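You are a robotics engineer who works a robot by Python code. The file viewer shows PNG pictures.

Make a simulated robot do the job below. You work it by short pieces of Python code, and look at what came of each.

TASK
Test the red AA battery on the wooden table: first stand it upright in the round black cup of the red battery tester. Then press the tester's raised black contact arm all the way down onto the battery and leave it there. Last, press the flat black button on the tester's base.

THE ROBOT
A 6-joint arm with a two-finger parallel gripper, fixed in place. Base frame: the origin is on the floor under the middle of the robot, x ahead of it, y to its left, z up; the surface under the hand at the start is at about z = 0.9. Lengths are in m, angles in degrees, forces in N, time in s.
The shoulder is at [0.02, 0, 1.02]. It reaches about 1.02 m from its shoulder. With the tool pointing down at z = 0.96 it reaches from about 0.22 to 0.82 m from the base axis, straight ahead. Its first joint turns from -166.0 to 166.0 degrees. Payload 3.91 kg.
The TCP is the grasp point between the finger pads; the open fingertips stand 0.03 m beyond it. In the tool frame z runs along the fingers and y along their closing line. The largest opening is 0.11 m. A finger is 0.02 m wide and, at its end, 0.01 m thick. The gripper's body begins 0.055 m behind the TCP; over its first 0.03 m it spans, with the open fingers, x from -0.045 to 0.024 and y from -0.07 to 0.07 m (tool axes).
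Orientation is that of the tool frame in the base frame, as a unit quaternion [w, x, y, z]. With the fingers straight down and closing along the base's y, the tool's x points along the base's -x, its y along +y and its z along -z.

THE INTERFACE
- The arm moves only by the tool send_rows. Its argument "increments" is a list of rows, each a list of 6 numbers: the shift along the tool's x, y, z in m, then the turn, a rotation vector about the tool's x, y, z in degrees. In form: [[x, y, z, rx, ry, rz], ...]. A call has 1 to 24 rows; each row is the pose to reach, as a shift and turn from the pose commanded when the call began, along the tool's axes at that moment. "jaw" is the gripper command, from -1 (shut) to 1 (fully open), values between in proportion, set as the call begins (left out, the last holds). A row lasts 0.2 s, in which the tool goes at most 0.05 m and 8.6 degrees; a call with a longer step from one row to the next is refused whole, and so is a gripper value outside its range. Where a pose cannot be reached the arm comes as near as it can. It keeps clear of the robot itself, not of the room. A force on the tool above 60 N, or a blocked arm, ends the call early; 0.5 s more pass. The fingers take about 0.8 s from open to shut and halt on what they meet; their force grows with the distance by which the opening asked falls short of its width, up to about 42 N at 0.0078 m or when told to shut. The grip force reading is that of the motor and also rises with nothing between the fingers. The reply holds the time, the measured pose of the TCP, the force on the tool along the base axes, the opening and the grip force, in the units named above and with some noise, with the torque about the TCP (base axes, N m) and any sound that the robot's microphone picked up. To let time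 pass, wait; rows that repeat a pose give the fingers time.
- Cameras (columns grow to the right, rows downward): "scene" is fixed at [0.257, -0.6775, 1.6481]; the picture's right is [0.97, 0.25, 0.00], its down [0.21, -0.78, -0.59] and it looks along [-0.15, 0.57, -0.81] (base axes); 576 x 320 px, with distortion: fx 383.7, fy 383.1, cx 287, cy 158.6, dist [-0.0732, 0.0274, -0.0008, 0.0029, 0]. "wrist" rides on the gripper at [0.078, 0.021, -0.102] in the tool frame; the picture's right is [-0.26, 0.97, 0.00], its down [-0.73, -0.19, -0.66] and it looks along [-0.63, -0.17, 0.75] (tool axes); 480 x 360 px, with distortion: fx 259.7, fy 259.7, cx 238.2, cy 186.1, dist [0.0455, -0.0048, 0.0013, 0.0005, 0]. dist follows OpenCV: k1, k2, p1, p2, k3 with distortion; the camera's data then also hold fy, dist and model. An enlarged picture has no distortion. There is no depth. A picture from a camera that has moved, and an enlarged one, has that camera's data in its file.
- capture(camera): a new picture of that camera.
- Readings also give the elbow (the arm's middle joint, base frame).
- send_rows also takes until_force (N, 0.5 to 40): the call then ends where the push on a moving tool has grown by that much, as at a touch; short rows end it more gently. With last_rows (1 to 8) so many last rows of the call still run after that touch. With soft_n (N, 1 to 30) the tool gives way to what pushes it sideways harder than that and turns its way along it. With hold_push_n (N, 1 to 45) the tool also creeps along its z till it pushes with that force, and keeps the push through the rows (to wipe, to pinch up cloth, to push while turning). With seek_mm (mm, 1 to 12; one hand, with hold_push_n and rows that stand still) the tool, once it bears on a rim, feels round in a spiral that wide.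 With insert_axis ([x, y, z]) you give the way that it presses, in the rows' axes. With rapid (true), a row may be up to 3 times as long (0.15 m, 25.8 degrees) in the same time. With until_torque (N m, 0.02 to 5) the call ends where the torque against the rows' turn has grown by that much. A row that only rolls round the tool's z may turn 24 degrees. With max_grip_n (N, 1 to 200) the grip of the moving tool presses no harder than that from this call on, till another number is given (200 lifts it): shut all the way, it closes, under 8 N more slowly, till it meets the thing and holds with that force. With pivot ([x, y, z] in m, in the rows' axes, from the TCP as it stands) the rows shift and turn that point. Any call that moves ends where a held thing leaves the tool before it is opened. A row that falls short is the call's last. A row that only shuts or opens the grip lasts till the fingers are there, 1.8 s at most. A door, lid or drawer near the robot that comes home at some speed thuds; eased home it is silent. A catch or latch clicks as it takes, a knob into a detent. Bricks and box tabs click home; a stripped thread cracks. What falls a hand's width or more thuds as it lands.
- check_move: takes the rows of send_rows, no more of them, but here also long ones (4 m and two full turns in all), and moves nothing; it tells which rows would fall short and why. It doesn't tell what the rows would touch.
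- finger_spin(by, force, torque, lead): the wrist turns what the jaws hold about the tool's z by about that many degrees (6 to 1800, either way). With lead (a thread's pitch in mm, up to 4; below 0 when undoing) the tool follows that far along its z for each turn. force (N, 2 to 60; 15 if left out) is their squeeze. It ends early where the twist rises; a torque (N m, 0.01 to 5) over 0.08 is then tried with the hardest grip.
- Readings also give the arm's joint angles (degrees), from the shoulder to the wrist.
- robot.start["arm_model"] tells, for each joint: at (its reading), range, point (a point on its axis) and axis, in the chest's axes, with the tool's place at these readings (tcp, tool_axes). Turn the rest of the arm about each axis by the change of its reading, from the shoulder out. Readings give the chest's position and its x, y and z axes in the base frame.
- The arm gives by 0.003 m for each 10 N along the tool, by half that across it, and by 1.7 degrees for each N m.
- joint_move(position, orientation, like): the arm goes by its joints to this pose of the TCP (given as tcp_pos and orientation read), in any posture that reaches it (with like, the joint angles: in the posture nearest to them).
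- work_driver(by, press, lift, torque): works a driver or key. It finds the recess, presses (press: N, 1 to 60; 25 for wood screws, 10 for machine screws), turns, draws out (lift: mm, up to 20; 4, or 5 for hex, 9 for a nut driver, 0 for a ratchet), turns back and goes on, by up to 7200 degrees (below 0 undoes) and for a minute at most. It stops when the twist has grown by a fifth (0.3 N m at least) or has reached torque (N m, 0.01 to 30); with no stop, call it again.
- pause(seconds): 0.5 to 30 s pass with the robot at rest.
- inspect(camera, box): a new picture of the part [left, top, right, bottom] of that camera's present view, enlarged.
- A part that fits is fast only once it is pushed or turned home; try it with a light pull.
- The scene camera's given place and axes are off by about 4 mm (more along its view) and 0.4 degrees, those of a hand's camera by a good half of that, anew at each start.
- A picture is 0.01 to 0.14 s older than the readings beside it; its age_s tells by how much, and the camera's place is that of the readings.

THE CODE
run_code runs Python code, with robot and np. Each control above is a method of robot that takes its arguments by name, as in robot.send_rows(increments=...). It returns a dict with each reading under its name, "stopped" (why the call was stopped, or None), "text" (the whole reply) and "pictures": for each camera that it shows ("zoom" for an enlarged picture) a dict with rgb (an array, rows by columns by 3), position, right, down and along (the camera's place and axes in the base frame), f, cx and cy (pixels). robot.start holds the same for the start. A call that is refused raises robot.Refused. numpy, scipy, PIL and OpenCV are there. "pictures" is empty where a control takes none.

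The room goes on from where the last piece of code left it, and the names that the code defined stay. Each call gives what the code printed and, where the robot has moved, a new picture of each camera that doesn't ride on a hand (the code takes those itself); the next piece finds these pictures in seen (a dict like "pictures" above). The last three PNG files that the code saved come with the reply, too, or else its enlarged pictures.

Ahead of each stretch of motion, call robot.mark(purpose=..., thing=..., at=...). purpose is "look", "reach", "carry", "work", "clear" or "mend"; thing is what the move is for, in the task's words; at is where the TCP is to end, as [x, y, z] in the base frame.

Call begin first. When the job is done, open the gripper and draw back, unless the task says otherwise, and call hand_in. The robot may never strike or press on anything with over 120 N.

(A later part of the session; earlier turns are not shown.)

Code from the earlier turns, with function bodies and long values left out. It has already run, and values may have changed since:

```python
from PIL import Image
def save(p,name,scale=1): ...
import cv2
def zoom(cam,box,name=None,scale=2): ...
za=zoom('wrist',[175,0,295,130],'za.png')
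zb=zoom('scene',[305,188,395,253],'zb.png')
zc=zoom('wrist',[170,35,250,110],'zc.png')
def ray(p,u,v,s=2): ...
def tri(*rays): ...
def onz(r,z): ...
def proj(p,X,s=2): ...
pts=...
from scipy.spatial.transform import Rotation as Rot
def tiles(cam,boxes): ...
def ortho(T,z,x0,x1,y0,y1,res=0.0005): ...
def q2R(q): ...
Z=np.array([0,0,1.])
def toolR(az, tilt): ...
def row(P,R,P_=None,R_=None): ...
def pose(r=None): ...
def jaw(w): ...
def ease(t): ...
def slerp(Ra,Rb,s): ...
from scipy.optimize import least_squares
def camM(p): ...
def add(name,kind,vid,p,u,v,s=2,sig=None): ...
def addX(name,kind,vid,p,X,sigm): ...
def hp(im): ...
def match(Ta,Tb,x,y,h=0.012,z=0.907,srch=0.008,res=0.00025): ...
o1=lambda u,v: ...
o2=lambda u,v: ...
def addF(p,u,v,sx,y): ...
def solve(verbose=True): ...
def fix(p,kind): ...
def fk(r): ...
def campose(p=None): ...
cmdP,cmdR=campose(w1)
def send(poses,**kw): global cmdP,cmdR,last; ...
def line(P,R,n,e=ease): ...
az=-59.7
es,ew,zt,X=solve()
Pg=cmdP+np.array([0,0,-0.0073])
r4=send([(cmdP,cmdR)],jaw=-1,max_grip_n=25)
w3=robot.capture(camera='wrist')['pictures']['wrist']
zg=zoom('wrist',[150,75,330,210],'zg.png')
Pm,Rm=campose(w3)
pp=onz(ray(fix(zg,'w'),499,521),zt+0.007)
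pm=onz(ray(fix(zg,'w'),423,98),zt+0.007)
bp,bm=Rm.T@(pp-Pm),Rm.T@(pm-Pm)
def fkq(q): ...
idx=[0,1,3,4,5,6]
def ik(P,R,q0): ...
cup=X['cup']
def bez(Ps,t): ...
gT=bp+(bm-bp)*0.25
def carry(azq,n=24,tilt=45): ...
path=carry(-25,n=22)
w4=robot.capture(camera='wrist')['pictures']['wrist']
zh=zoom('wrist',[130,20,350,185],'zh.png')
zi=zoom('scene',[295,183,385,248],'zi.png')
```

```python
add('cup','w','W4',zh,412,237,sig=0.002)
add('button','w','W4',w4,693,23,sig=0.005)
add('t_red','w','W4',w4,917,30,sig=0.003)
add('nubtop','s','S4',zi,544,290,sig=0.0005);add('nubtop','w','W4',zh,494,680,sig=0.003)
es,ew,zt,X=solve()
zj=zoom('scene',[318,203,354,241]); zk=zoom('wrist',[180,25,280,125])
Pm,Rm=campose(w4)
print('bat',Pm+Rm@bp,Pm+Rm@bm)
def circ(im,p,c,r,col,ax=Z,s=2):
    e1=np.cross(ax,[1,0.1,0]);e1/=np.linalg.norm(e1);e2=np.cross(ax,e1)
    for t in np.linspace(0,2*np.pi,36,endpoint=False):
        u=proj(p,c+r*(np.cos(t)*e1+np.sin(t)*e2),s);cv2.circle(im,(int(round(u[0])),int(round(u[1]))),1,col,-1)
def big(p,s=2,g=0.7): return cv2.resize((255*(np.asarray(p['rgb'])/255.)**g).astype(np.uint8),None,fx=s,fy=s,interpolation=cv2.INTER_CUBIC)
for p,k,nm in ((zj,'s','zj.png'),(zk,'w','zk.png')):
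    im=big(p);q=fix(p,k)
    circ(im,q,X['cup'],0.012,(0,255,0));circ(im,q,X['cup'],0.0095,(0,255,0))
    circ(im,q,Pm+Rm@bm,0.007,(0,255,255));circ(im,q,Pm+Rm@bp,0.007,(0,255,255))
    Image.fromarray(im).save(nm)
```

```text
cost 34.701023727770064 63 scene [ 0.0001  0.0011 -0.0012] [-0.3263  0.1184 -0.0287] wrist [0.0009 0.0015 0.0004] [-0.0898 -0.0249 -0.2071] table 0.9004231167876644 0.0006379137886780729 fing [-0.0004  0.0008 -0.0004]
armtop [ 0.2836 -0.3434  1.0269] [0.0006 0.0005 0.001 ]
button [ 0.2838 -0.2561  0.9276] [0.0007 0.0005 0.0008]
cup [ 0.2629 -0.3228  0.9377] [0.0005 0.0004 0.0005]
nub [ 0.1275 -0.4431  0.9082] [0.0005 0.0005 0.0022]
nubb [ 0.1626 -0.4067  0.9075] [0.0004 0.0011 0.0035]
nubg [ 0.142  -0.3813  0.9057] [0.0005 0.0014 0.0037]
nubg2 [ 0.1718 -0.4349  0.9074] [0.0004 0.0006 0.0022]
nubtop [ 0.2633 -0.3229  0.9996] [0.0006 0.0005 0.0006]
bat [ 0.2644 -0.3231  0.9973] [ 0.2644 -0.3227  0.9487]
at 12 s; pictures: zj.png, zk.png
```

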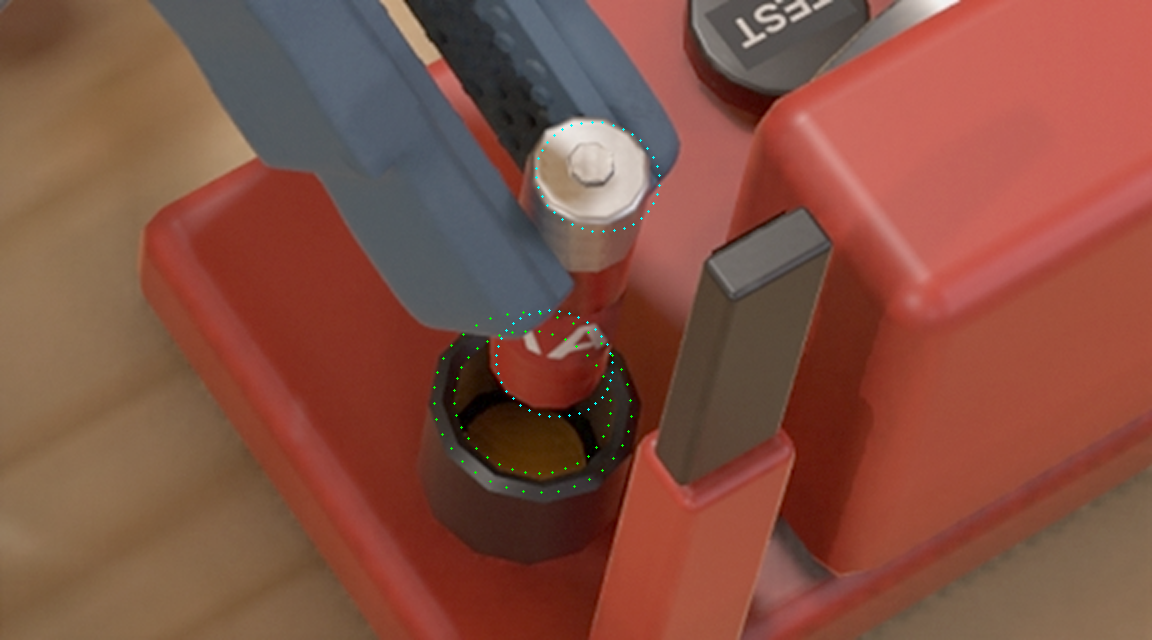

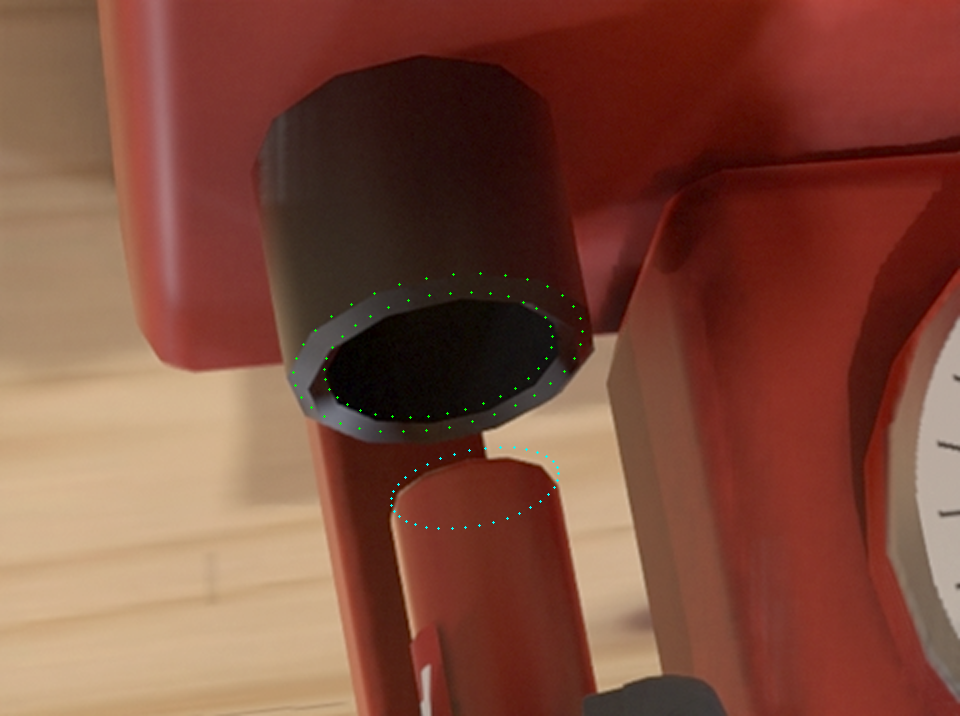

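```python
Pa=cmdP+np.array([-0.0008,-0.0001,0])
robot.mark(purpose='carry',thing='red AA battery',at=[float(v) for v in Pa-0.027*Z])
r6=send([(Pa-d*Z,cmdR) for d in (0.004,0.009,0.014,0.018,0.021,0.023,0.0245,0.026,0.0275,0.029,0.0305,0.032)],until_force=3)
w5=robot.capture(camera='wrist')['pictures']['wrist']
Pm,Rm=campose(w5);print('bat',Pm+Rm@bp,Pm+Rm@bm)
zl=zoom('wrist',[130,40,350,205],'zl.png')
zm=zoom('scene',[318,203,354,241],'zm.png')
```

```text
time: 14.6
tcp_pos: [0.2427, -0.3119, 0.9734]
orientation: [0.373, 0.2, 0.902, -0.083]
ft_force: [0.0, -0.4, 1.8]
wrist_torque: [-0.01, 0.0, 0.03]
grip_width: 0.0118
grip_force: 23.9
joint angles: [70.2, 7.9, 0.0, 131.1, 80.0, 30.6, -113.9]
elbow: [0.0297, -0.0289, 1.4391]
joints allow a turn about the tool's z of: [280.0, -60.0]
chest position: [-0.0004, -0.0002, 1.0211]
chest axes: [[1.0, 0.0, 0.0], [0.0, 1.0, 0.0], [0.0, 0.0, 1.0]]
stopped in row 10: the force on the tool changed by as much as was asked; the commanded pose now lies on the row's line, as far along as the tool got
cam-based [ 0.241  -0.3135  0.973 ] err [-0.     -0.0001  0.0054] [0.1084 0.123  0.0053]
bat [ 0.2619 -0.3233  0.9717] [ 0.2619 -0.3229  0.923 ]
at 15 s; pictures: scene, zl.png, zm.png
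```

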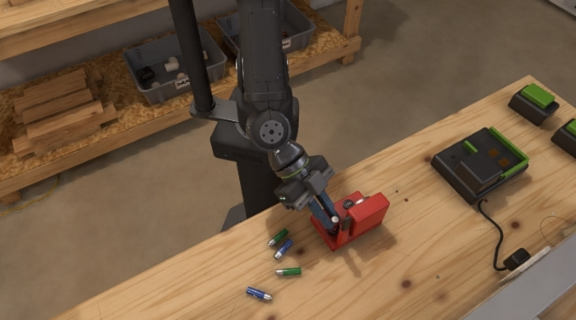

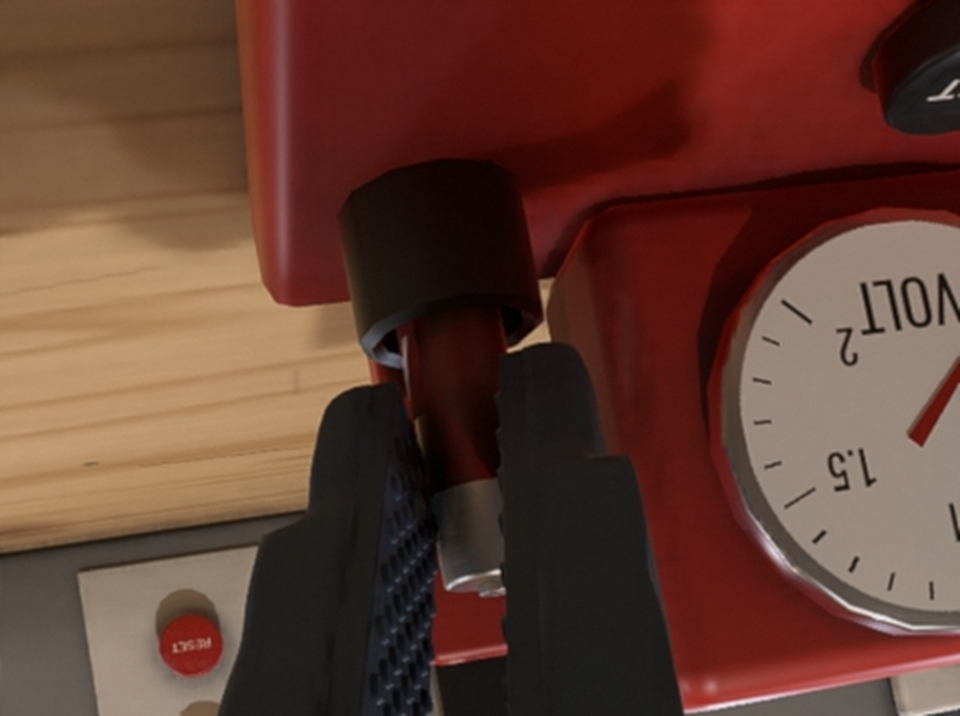

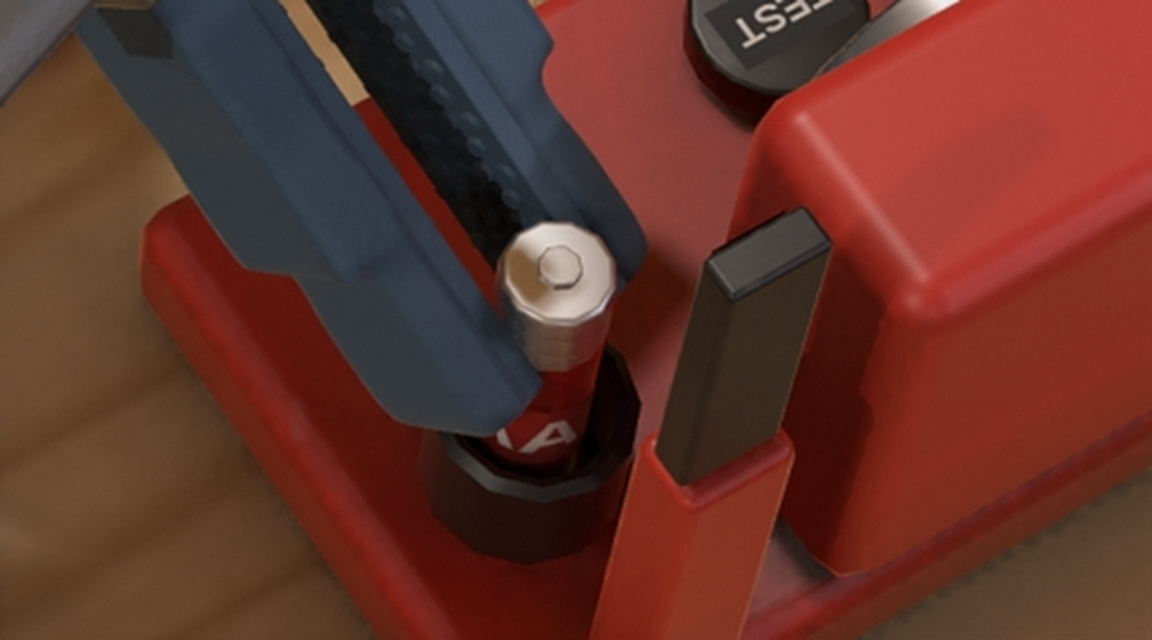

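```python
cup=X['cup']
T={k:tri(ray(fix(zb,'s'),*a_),ray(fix(za,'w'),*b_))[0] for k,(a_,b_) in pts.items()}
for p_,q_ in (('base_fl','base_fr'),('base_fl','base_bl'),('tower_bl','tower_br')):
    d=T[q_]-T[p_];print(np.degrees(np.arctan2(d[1],d[0])))
U=np.array([1,1,0])/2**.5;B=np.array([1,-1,0])/2**.5;O=np.array([cup[0],cup[1],0])
tc=lambda P:np.array([(P-O)@U,(P-O)@B,P[2]])
wc=lambda u,b,z:O+u*U+b*B+z*Z
for k in T: print(k,tc(T[k]))
for k,a_,b_ in (('top fl',(706,258),(229,556)),('top fr',(803,207),(321,602)),('top br',(832,243),(308,636)),('top bl',(733,300),(213,589)),('root fl',(659,446),(279,426))):
    Q,e=tri(ray(fix(zm,'s'),*a_),ray(fix(zc,'w'),*b_));print(k,tc(Q),e[0])
def onu(r,u):
    o,d=r;return o+d*(u-(o-O)@U)/(d@U)
def onb(r,b):
    o,d=r;return o+d*(b-(o-O)@B)/(d@B)
print('post top from wrist',tc(onb(ray(fix(zl,'w'),470,661),0.025)))
for k,a_ in (('root fl',(659,446)),('root bl',(683,486)),('root br',(780,430)),('post fl',(645,437)),('post bl',(692,505)),('post br',(793,445))):
    print(k,tc(onz(ray(fix(zm,'s'),*a_),0.982)))
print('nub',tc(tri(ray(fix(zm,'s'),560,265),ray(fix(zl,'w'),495,594))[0]))
zn=zoom('wrist',[190,140,300,235],'zn.png')
```

```text
44.981312661766715
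-45.12574284705879
44.713085186828515
blackspot [ 0.1884 -0.0134  0.8999]
redspot [0.1925 0.0149 0.9   ]
knot [-0.0566 -0.0344  1.031 ]
button [ 0.0623 -0.0325  0.9266]
cup [-0.0002  0.0002  0.9382]
armtop [0.0002 0.0293 1.027 ]
posttop_front_left [-0.0073  0.026   0.982 ]
base_fl [-0.0195 -0.0522  0.9167]
base_fr [ 0.1038 -0.0522  0.916 ]
base_bl [-0.0197  0.0319  0.9168]
tower_bl [0.0256 0.0312 0.9915]
tower_br [0.1038 0.0316 0.9905]
tower_fr [0.1037 0.0032 0.9909]
top fl [-0.0062  0.027   1.0276] 0.0003544306579964593
top fr [0.0066 0.027  1.027 ] 0.0001727309074164847
top br [0.0069 0.032  1.0268] 0.00025107561043549227
top bl [-0.0063  0.0323  1.0269] 0.0003628434226758991
root fl [-0.0063  0.0271  0.9812] 2.7857822596387475e-05
post top from wrist [-0.0021  0.025   0.9804]
root fl [-0.0066  0.0273  0.982 ]
root bl [-0.0071  0.0328  0.982 ]
root br [0.0064 0.0326 0.982 ]
post fl [-0.0073  0.0256  0.982 ]
post bl [-0.0076  0.0352  0.982 ]
post br [0.0066 0.0349 0.982 ]
nub [-0.0009  0.      0.974 ]
at 15 s; pictures: zn.png
```

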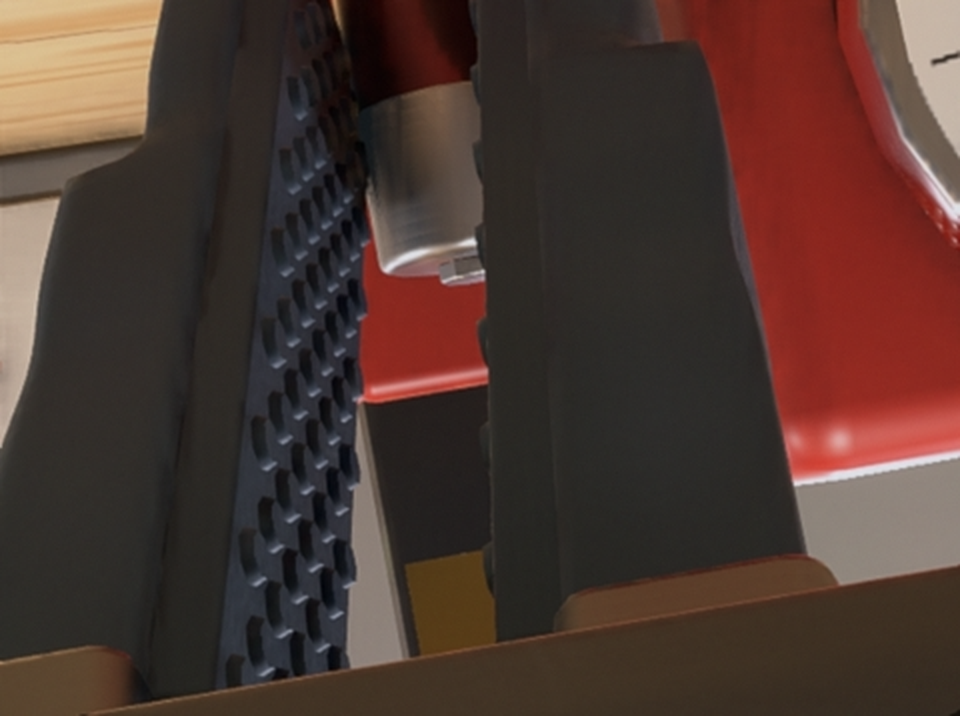

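```python
robot.mark(purpose='clear',thing='red AA battery',at=[float(v) for v in cmdP])
r7=send([(cmdP,cmdR)],jaw=jaw(0.023))
tipT=np.array([0,0,0.03]);Rv=toolR(-45,0)
t0=cmdP+cmdR@tipT;t1=wc(0.0002,0.050,1.036)
n=14;path=[];q=r7['joint angles']
for i in range(1,n+1):
    t=i/n;s=0.7*ease(t)+0.3*t
    g=bez([t0,t0-0.055*cmdR[:,2],wc(0,-0.02,1.065),t1+0.022*Z-0.015*B,t1],s)
    k=np.clip((t-0.12)/0.8,0,1);k=0.5*k+0.5*ease(k);k2=ease(np.clip((t-0.2)/0.8,0,1))
    R=toolR(-25-20*k2,45*(1-k));P=g-R@tipT;path.append((P,R));q=ik(P,R,q)
    print(np.round(q),tc(P+R@[0.01,0,0.03]),tc(P+R@[-0.01,0,0.03]),tc(P+R@[-0.01,0.022,0.03]))
zo=zoom('scene',[318,203,354,241],'zo.png')
```

```text
time: 15.3
tcp_pos: [0.2427, -0.3119, 0.9733]
orientation: [0.373, 0.2, 0.902, -0.083]
ft_force: [0.4, -0.8, 0.4]
mean force: [-0.09, -0.07, 0.13]
wrist_torque: [-0.01, -0.01, 0.01]
grip_width: 0.0228
grip_force: 0.0
joint angles: [70.2, 7.9, 0.0, 131.1, 80.1, 30.6, -113.9]
elbow: [0.0297, -0.0289, 1.4391]
joints allow a turn about the tool's z of: [280.0, -60.0]
chest position: [-0.0004, -0.0002, 1.0211]
chest axes: [[1.0, 0.0, 0.0], [0.0, 1.0, 0.0], [0.0, 0.0, 1.0]]
cam-based [ 0.241  -0.3135  0.973 ] err [-0. -0.  0.] [ 0.0023 -0.0039 -0.0029]
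[  71.    7.    0.  131.   78.   31. -113.] [-0.0056 -0.0131  0.9498] [-0.0008  0.0002  0.9639] [ 0.0199 -0.0074  0.9639]
[  72.    5.    0.  131.   73.   32. -108.] [-0.0074 -0.0187  0.9586] [-0.0025 -0.0052  0.9726] [ 0.0182 -0.0127  0.9726]
[ 71.   2.   0. 130.  62.  33. -95.] [-0.0089 -0.0238  0.9712] [-0.0038 -0.0097  0.9844] [ 0.0169 -0.0172  0.9844]
[ 69.  -1.   0. 127.  49.  34. -81.] [-0.0095 -0.0267  0.9864] [-0.0042 -0.0118  0.9987] [ 0.0165 -0.0191  0.9987]
[ 67.  -2.   0. 124.  36.  37. -65.] [-0.009  -0.0263  1.0029] [-0.0039 -0.0104  1.014 ] [ 0.0171 -0.0172  1.014 ]
[ 63.  -3.   0. 120.  25.  41. -50.] [-0.0077 -0.022   1.0186] [-0.0029 -0.0052  1.0283] [ 0.0183 -0.0113  1.0283]
[ 60.  -1.   0. 115.  16.  46. -38.] [-0.0059 -0.0143  1.0317] [-0.0016  0.0035  1.0398] [ 0.0198 -0.0017  1.0398]
[ 57.   1.   0. 111.  10.  51. -28.] [-0.0041 -0.0041  1.041 ] [-0.0005  0.0145  1.0475] [0.0211 0.0102 1.0475]
[ 55.   4.   0. 106.   5.  57. -21.] [-0.0025  0.0072  1.046 ] [0.0003 0.0263 1.0508] [0.022  0.0231 1.0508]
[ 54.   8.   0. 102.   3.  62. -16.] [-0.0014  0.0179  1.047 ] [0.0006 0.0376 1.0503] [0.0225 0.0353 1.0503]
[ 53.  11.   0.  98.   1.  66. -12.] [-0.0006  0.027   1.0453] [0.0006 0.0469 1.0472] [0.0226 0.0455 1.0472]
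[52. 14.  0. 95.  0. 69. -9.] [-0.0001  0.0337  1.0421] [0.0005 0.0537 1.0428] [0.0224 0.053  1.0428]
[52. 16.  0. 94. -0. 71. -8.] [0.0001 0.0379 1.0387] [0.0003 0.0579 1.0387] [0.0223 0.0577 1.0387]
[52. 16.  0. 94. -0. 70. -7.] [0.0002 0.04   1.036 ] [0.0002 0.06   1.036 ] [0.0222 0.06   1.036 ]
at 15 s; pictures: scene, zo.png
```

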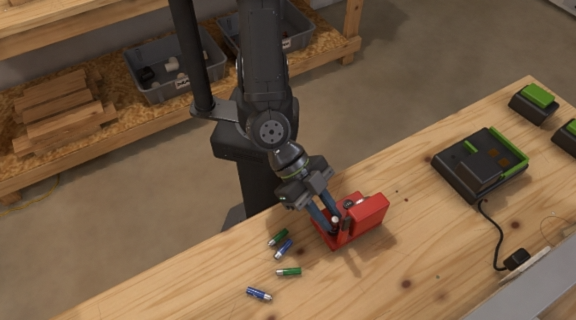

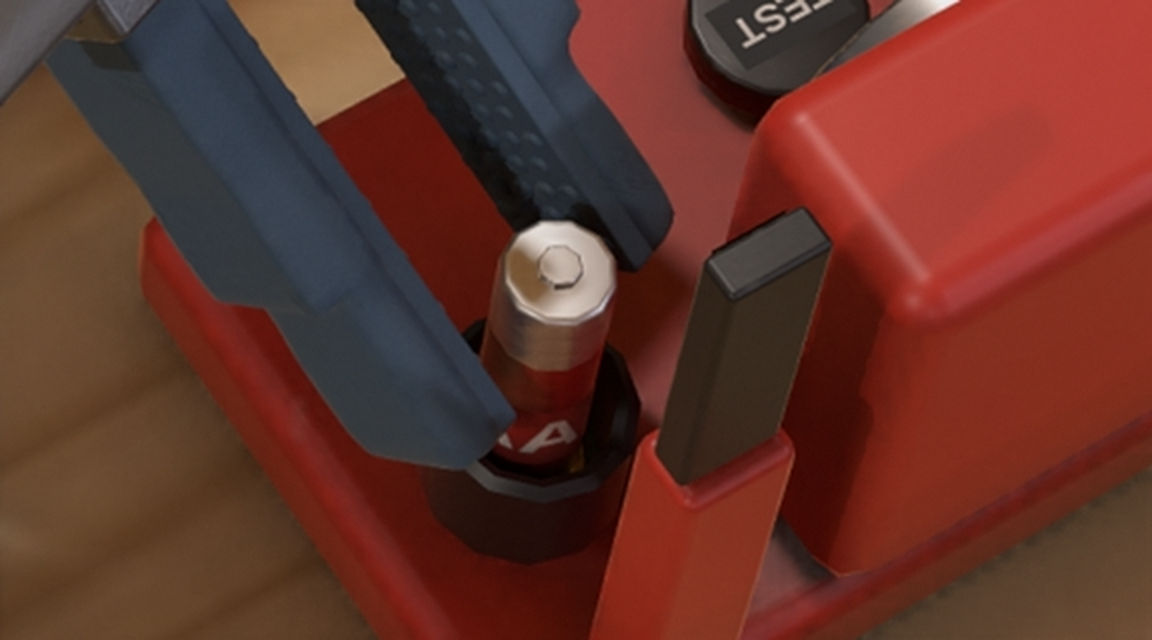

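```python
Pb=cmdP-0.028*cmdR[:,2]+0.008*Z
robot.mark(purpose='clear',thing='red AA battery',at=[float(v) for v in Pb])
r8=send(line(Pb,cmdR,3))
t0=cmdP+cmdR@tipT;t1=wc(0.0002,0.050,1.019)
n=14;path=[]
for i in range(1,n+1):
    t=i/n;s=0.7*ease(t)+0.3*t
    g=bez([t0,t0+0.05*Z-0.01*B,wc(0,0.0,1.07),t1+0.045*Z+0.004*B,t1],s)
    k=np.clip(t/0.85,0,1);k=0.5*k+0.5*ease(k);k2=ease(np.clip((t-0.08)/0.8,0,1))
    R=toolR(-25-20*k2,45*(1-k));P=g-R@tipT;path.append((P,R))
    c1_,c2_=tc(P+R@[0.01,0,0.03]),tc(P+R@[-0.01,0,0.03]);print(c1_,c2_)
    assert c2_[1]<0.018 or c1_[1]>0.038 or min(c1_[2],c2_[2])>1.036
robot.mark(purpose='reach',thing="tester's raised black contact arm",at=[float(v) for v in path[-1][0]])
r9=send(path,jaw=-1)
w6=robot.capture(camera='wrist')['pictures']['wrist']; save(w6,'w6.png',2)
Pm,Rm=campose(w6);print('front edge',tc(Pm+Rm@[0.01,0,0.03]))
zp=zoom('scene',[295,170,395,250],'zp.png')
```

```text
time: 16.3
tcp_pos: [0.2252, -0.3051, 1.001]
orientation: [0.373, 0.201, 0.902, -0.083]
ft_force: [0.2, 0.1, 0.5]
wrist_torque: [0.0, 0.01, 0.01]
grip_width: 0.0228
grip_force: 0.0
joint angles: [73.4, 1.6, 0.0, 131.3, 69.5, 34.3, -104.1]
elbow: [0.0172, 0.016, 1.443]
joints allow a turn about the tool's z of: [270.0, -60.0]
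chest position: [-0.0004, -0.0002, 1.0211]
chest axes: [[1.0, 0.0, 0.0], [0.0, 1.0, 0.0], [0.0, 0.0, 1.0]]
cam-based [ 0.2241 -0.3051  1.0015] err [0.0011 0.     0.0006] [-0.0898 -0.1556 -0.0615]
[-0.0109 -0.0287  0.979 ] [-0.0059 -0.0149  0.9926]
[-0.0107 -0.0297  0.9891] [-0.0055 -0.0152  1.0018]
[-0.0101 -0.0293  1.0014] [-0.005  -0.0139  1.0131]
[-0.009  -0.0265  1.0148] [-0.0041 -0.0102  1.0252]
[-0.0075 -0.0208  1.0277] [-0.0031 -0.0036  1.0368]
[-0.0058 -0.0124  1.0387] [-0.002   0.0057  1.0462]
[-0.0041 -0.0018  1.0465] [-0.001   0.0171  1.0526]
[-0.0026  0.0097  1.0505] [-0.0003  0.0291  1.055 ]
[-0.0014  0.0206  1.0503] [0.0001 0.0403 1.0534]
[-0.0005  0.0296  1.0465] [0.0002 0.0495 1.0483]
[-0.0001  0.0358  1.04  ] [0.0002 0.0558 1.0407]
[0.0002 0.0392 1.0321] [0.0002 0.0592 1.0321]
[0.0002 0.0402 1.0245] [0.0002 0.0602 1.0245]
[0.0002 0.04   1.019 ] [0.0002 0.06   1.019 ]
time: 19.4
tcp_pos: [0.2991, -0.3585, 1.0501]
orientation: [0.002, 0.385, 0.923, -0.002]
ft_force: [0.2, 0.7, -0.5]
wrist_torque: [-0.02, 0.01, 0.0]
grip_width: 0.0001
grip_force: 10.2
joint angles: [51.9, 16.8, 0.0, 95.0, -0.2, 68.0, -6.6]
elbow: [0.0756, -0.0722, 1.4298]
joints allow a turn about the tool's z of: [180.0, -160.0]
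chest position: [-0.0004, -0.0002, 1.0211]
chest axes: [[1.0, 0.0, 0.0], [0.0, 1.0, 0.0], [0.0, 0.0, 1.0]]
cam-based [ 0.2995 -0.3584  1.0504] err [ 0.0011 -0.0004  0.0014] [-0.3366 -0.0664 -0.1927]
front edge [0.0006 0.0412 1.0203]
at 19 s; pictures: scene, w6.png, zp.png
```

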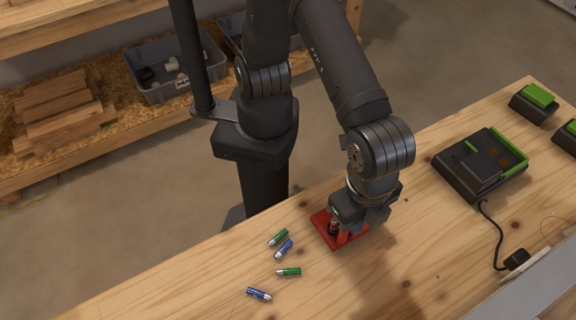

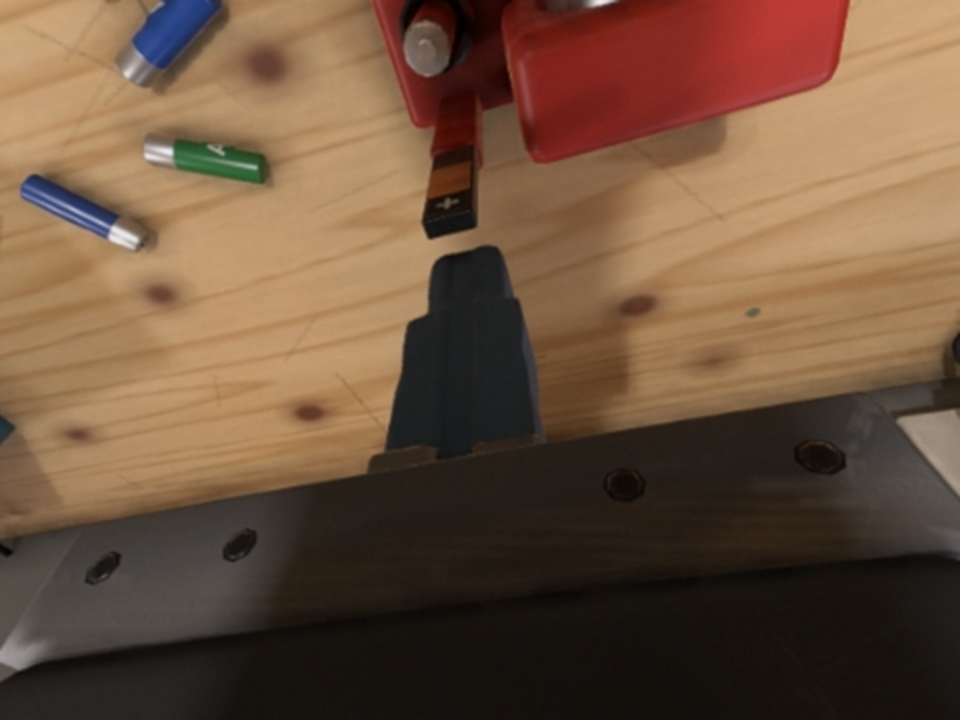

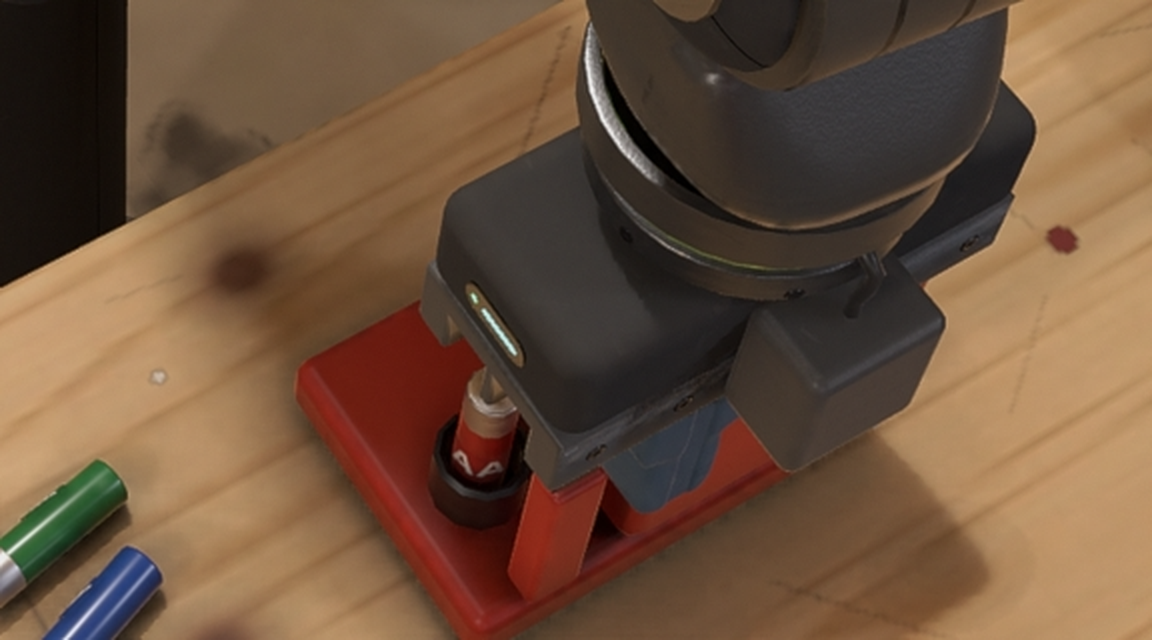

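```python
eT=np.array([0.01,0,0.03]);rr=0.040
def edge(phi):
    p=np.radians(phi);return wc(0,0.030-rr*np.sin(p)+0.003*np.cos(p),0.977+rr*np.cos(p)+0.003*np.sin(p))
E=[wc(0,0.037,1.0175)]+[edge(p) for p in (0,7,14,21,28,35,42,49,56,63,70,76,81,85,88,90)]+[edge(90)-d*Z for d in (0.0012,0.0024,0.0036,0.0048,0.006,0.0072)]
path=[(e-Rv@eT,Rv) for e in E]
robot.mark(purpose='work',thing="tester's raised black contact arm",at=[float(v) for v in edge(90)-Rv@eT])
r10=send(path,until_force=8)
w7=robot.capture(camera='wrist')['pictures']['wrist']; save(w7,'w7.png',2)
Pm,Rm=campose(w7);print('front edge',tc(Pm+Rm@eT))
zq=zoom('wrist',[160,50,320,170],'zq.png')
zp=zoom('scene',[305,195,377,255],'zp.png')
```

```text
time: 24.1
tcp_pos: [0.2644, -0.323, 1.0115]
orientation: [0.002, 0.385, 0.923, -0.002]
ft_force: [-0.5, 0.5, 1.5]
wrist_torque: [0.01, 0.03, 0.01]
grip_width: 0.0001
grip_force: 10.2
joint angles: [52.7, 13.3, 0.0, 105.6, -0.2, 60.8, -7.4]
elbow: [0.0605, -0.0543, 1.4374]
joints allow a turn about the tool's z of: [180.0, -160.0]
chest position: [-0.0004, -0.0002, 1.0211]
chest axes: [[1.0, 0.0, 0.0], [0.0, 1.0, 0.0], [0.0, 0.0, 1.0]]
stopped in row 21: the force on the tool changed by as much as was asked; the commanded pose now lies on the row's line, as far along as the tool got
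cam-based [ 0.2644 -0.3225  1.0112] err [0.0016 0.0003 0.0084] [-0.2485  0.0842 -0.1845]
front edge [ 0.0012 -0.0091  0.9812]
at 24 s; pictures: scene, w7.png, zq.png, zp.png
```

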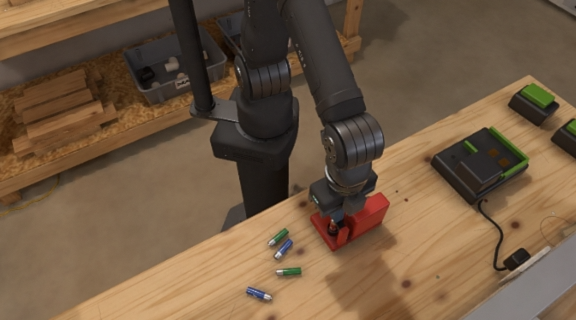

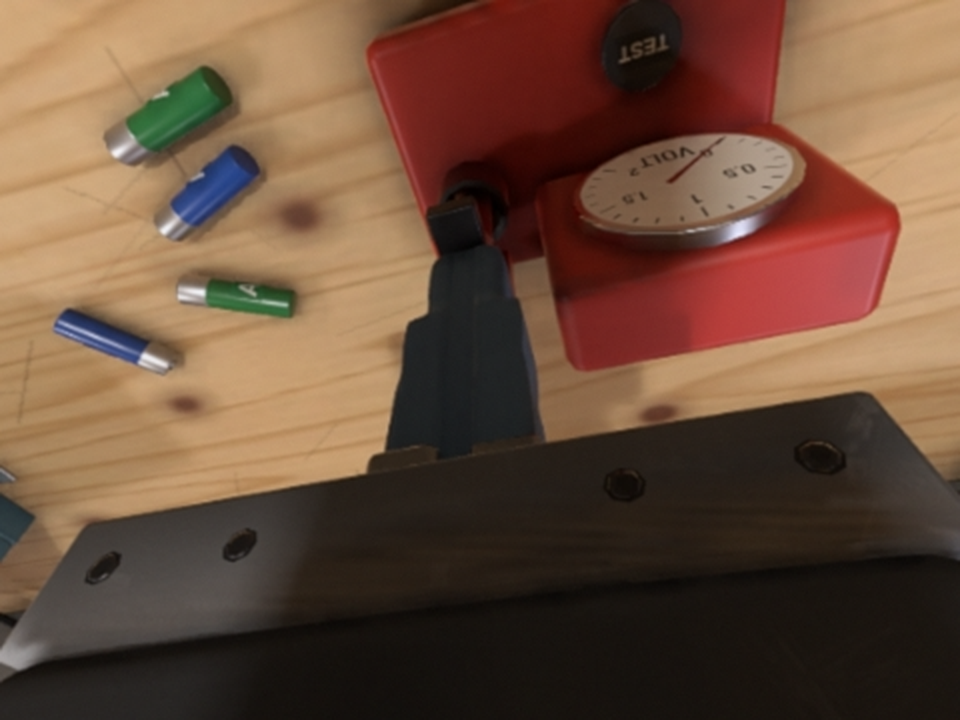

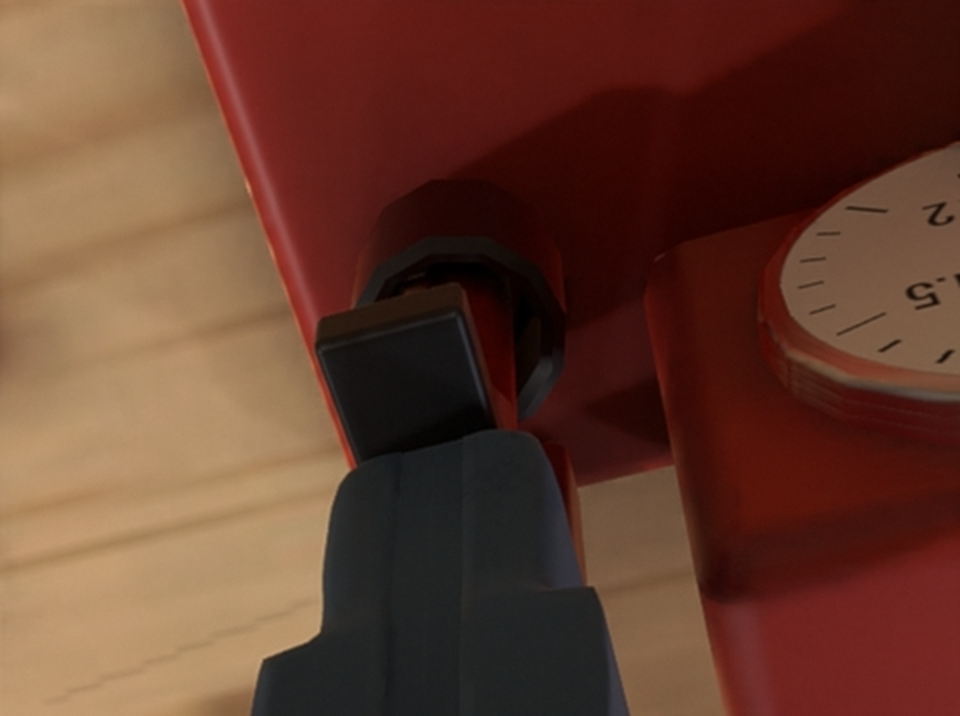

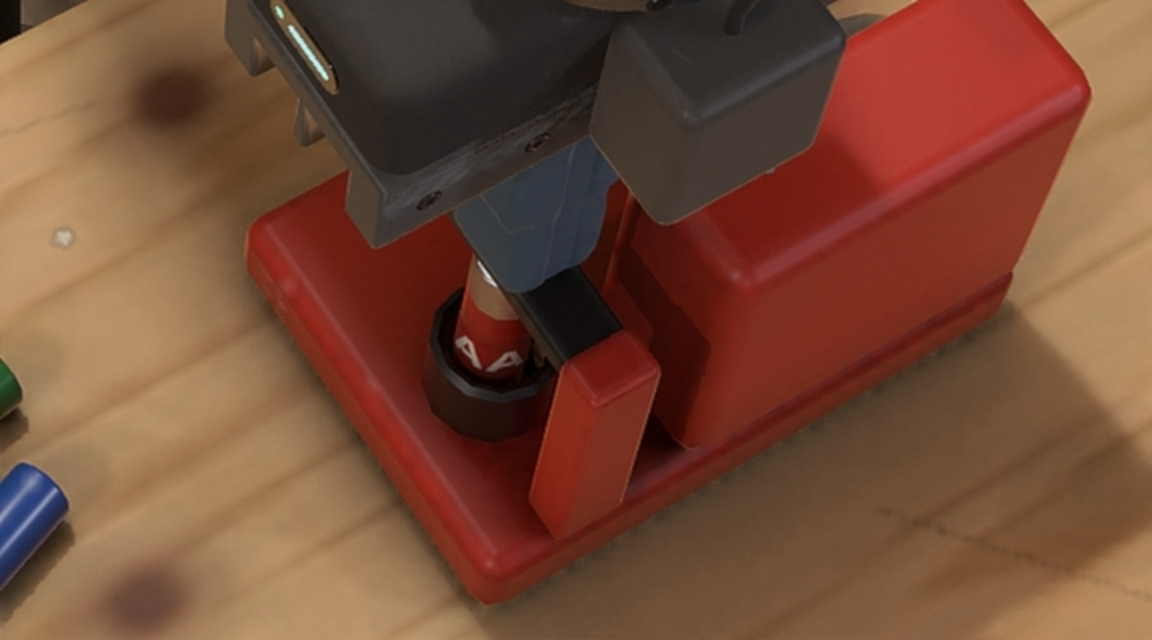

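```python
add('button','w','W7',w7,643,48,sig=0.003)
es,ew,zt,X=solve(False);bt=tc(X['button']);print('button',bt)
t0=cmdP+cmdR@tipT;t1=wc(bt[0]-0.0005,bt[1]-0.0005,0.937)
n=11;path=[]
for i in range(1,n+1):
    t=i/n;s=0.7*ease(t)+0.3*t
    g=bez([t0,t0+0.04*Z,wc(0.02,-0.052,1.025),t1+0.065*Z-0.005*B,t1],s)
    R=slerp(cmdR,Rv,s);path.append((g-R@tipT,R));c=tc(g);print(c)
    assert c[2]>1.0 or c[0]<0.005 or c[1]<-0.028
robot.mark(purpose='reach',thing="flat black button on the tester's base",at=[float(v) for v in path[-1][0]])
r11=send(path)
w8=robot.capture(camera='wrist')['pictures']['wrist']; save(w8,'w8.png',2)
Pm,Rm=campose(w8);print('tip',tc(Pm+Rm@tipT))
zq=zoom('wrist',[0,130,200,280],'zq.png')
zp=zoom('scene',[305,195,377,255],'zp.png')
```

```text
button [ 0.0623 -0.0322  0.9275]
[0.0014 0.0004 0.9878]
[ 0.0027 -0.0026  0.9969]
[ 0.0062 -0.009   1.0055]
[ 0.0125 -0.0179  1.0111]
[ 0.0218 -0.0269  1.0119]
[ 0.0329 -0.0337  1.0068]
[ 0.0439 -0.0369  0.9961]
[ 0.053  -0.0369  0.9809]
[ 0.0588 -0.0354  0.9638]
[ 0.0613 -0.0337  0.9479]
[ 0.0618 -0.0327  0.937 ]
time: 26.8
tcp_pos: [0.283, -0.2557, 0.9662]
orientation: [0.002, 0.385, 0.923, -0.002]
ft_force: [0.5, -0.3, -0.7]
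wrist_torque: [0.01, -0.01, 0.0]
grip_width: 0.0001
grip_force: 10.4
joint angles: [44.1, 13.0, 0.0, 114.1, -0.3, 52.6, 1.3]
elbow: [0.0657, -0.0449, 1.4323]
joints allow a turn about the tool's z of: [170.0, -170.0]
chest position: [-0.0004, -0.0003, 1.0211]
chest axes: [[1.0, 0.0, 0.0], [0.0, 1.0, 0.0001], [0.0, -0.0001, 1.0]]
cam-based [ 0.2832 -0.2557  0.9664] err [-0.0002  0.0003 -0.0006] [-0.2911  0.0432 -0.1037]
tip [ 0.0617 -0.033   0.9364]
at 27 s; pictures: scene, w8.png, zq.png, zp.png
```

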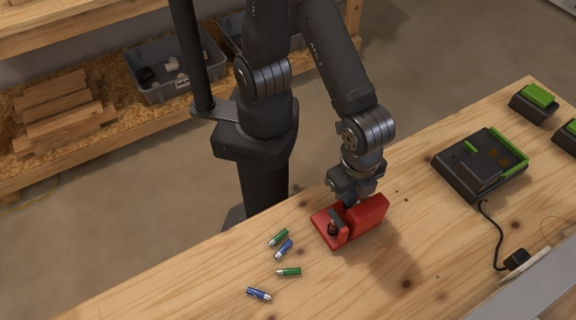

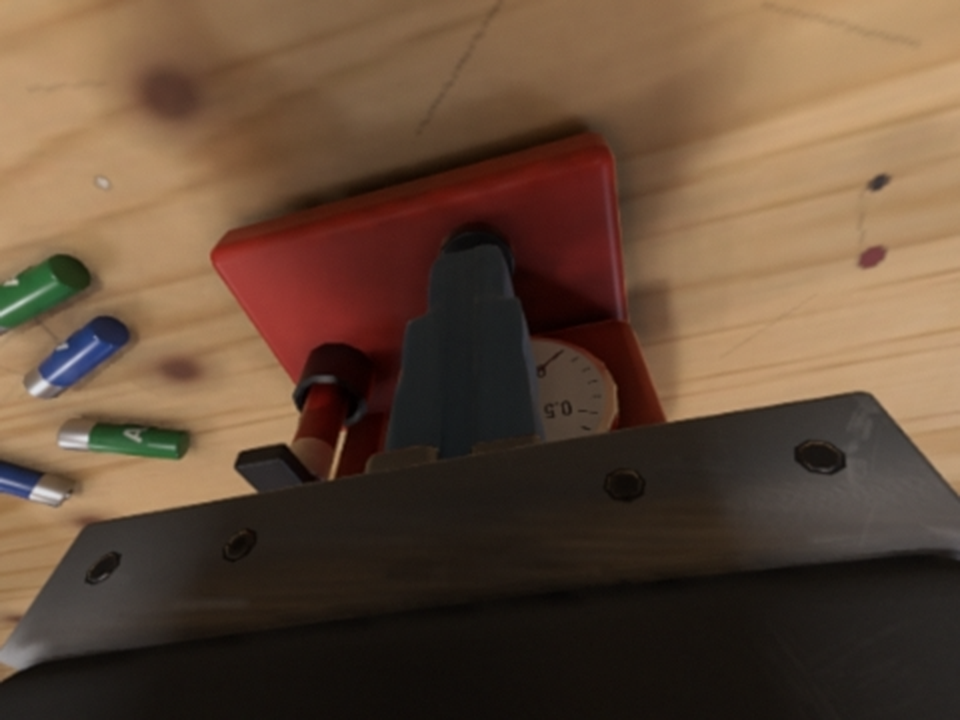

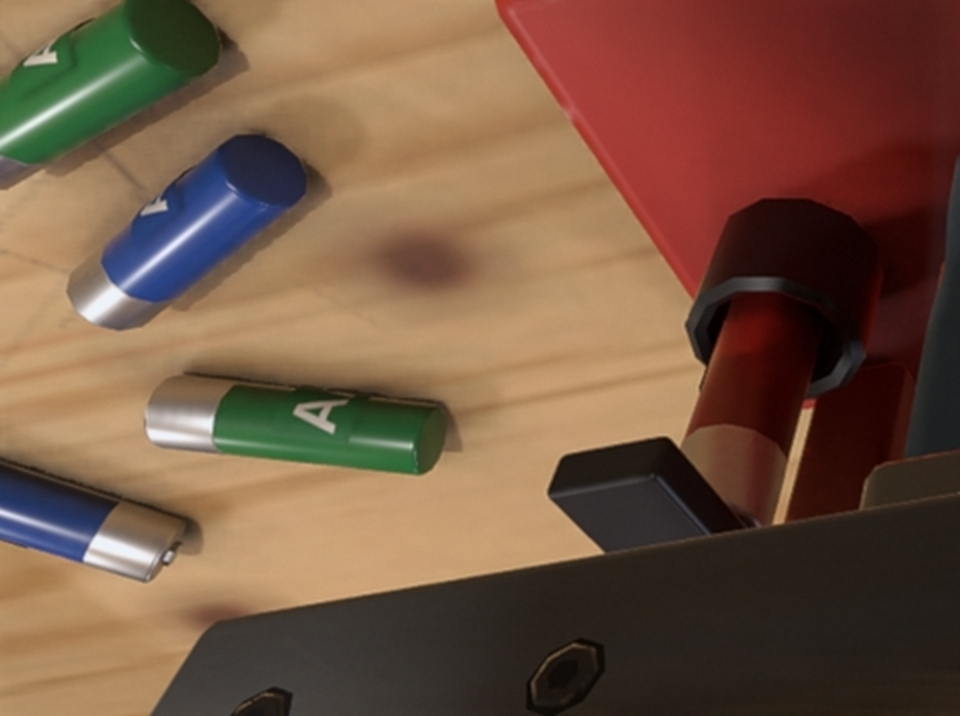

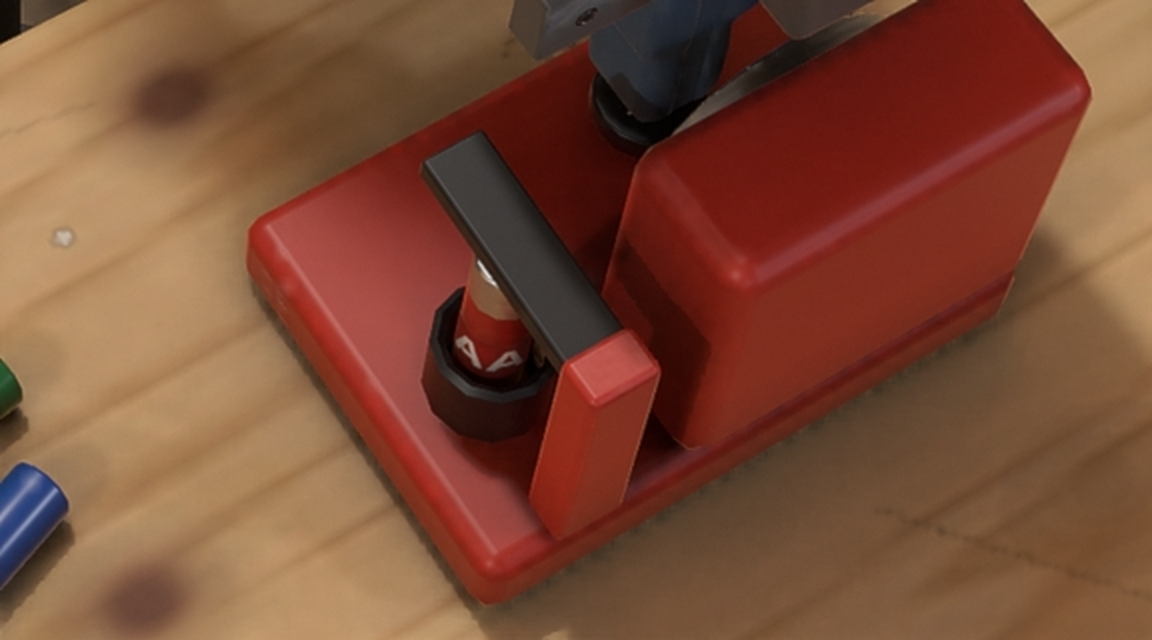

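```python
print('arm tip',tc(tri(ray(fix(zp,'s'),424,162),ray(fix(zq,'w'),549,497))[0]),tc(tri(ray(fix(zp,'s'),481,130),ray(fix(zq,'w'),657,477))[0]))
robot.mark(purpose='work',thing="flat black button on the tester's base",at=[float(v) for v in cmdP-0.013*Z])
Pstart=cmdP.copy()
r12=send([(cmdP-d*Z,cmdR) for d in [0.003]+[0.004]*8],hold_push_n=8)
w9=robot.capture(camera='wrist')['pictures']['wrist']; save(w9,'w9.png',2)
cmdP,cmdR=campose(w9);print('tip',tc(cmdP+cmdR@tipT))
zr=zoom('wrist',[150,100,330,235],'zr.png')
zs=zoom('scene',[305,190,377,250],'zs.png')
```

```text
arm tip [-0.0067 -0.0203  0.9821] [ 0.0064 -0.0205  0.982 ]
time: 28.8
tcp_pos: [0.2832, -0.2559, 0.9533]
orientation: [0.0, 0.381, 0.925, -0.001]
ft_force: [0.0, 0.1, 3.7]
mean force: [-0.01, 0.24, 5.84]
wrist_torque: [0.01, 0.02, -0.01]
grip_width: 0.0001
grip_force: 10.3
joint angles: [44.2, 14.4, 0.0, 114.7, -0.1, 50.9, 0.7]
elbow: [0.0764, -0.0522, 1.4324]
joints allow a turn about the tool's z of: [170.0, -170.0]
chest position: [-0.0004, -0.0002, 1.0211]
chest axes: [[1.0, 0.0, 0.0], [0.0, 1.0, 0.0], [0.0, 0.0, 1.0]]
heard: click
cam-based [ 0.2839 -0.2565  0.9538] err [ 0.0004 -0.0006 -0.0092] [-0.0363  0.1057  0.1968]
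tip [ 0.0616 -0.032   0.9238]
at 29 s; pictures: scene, w9.png, zr.png, zs.png
```

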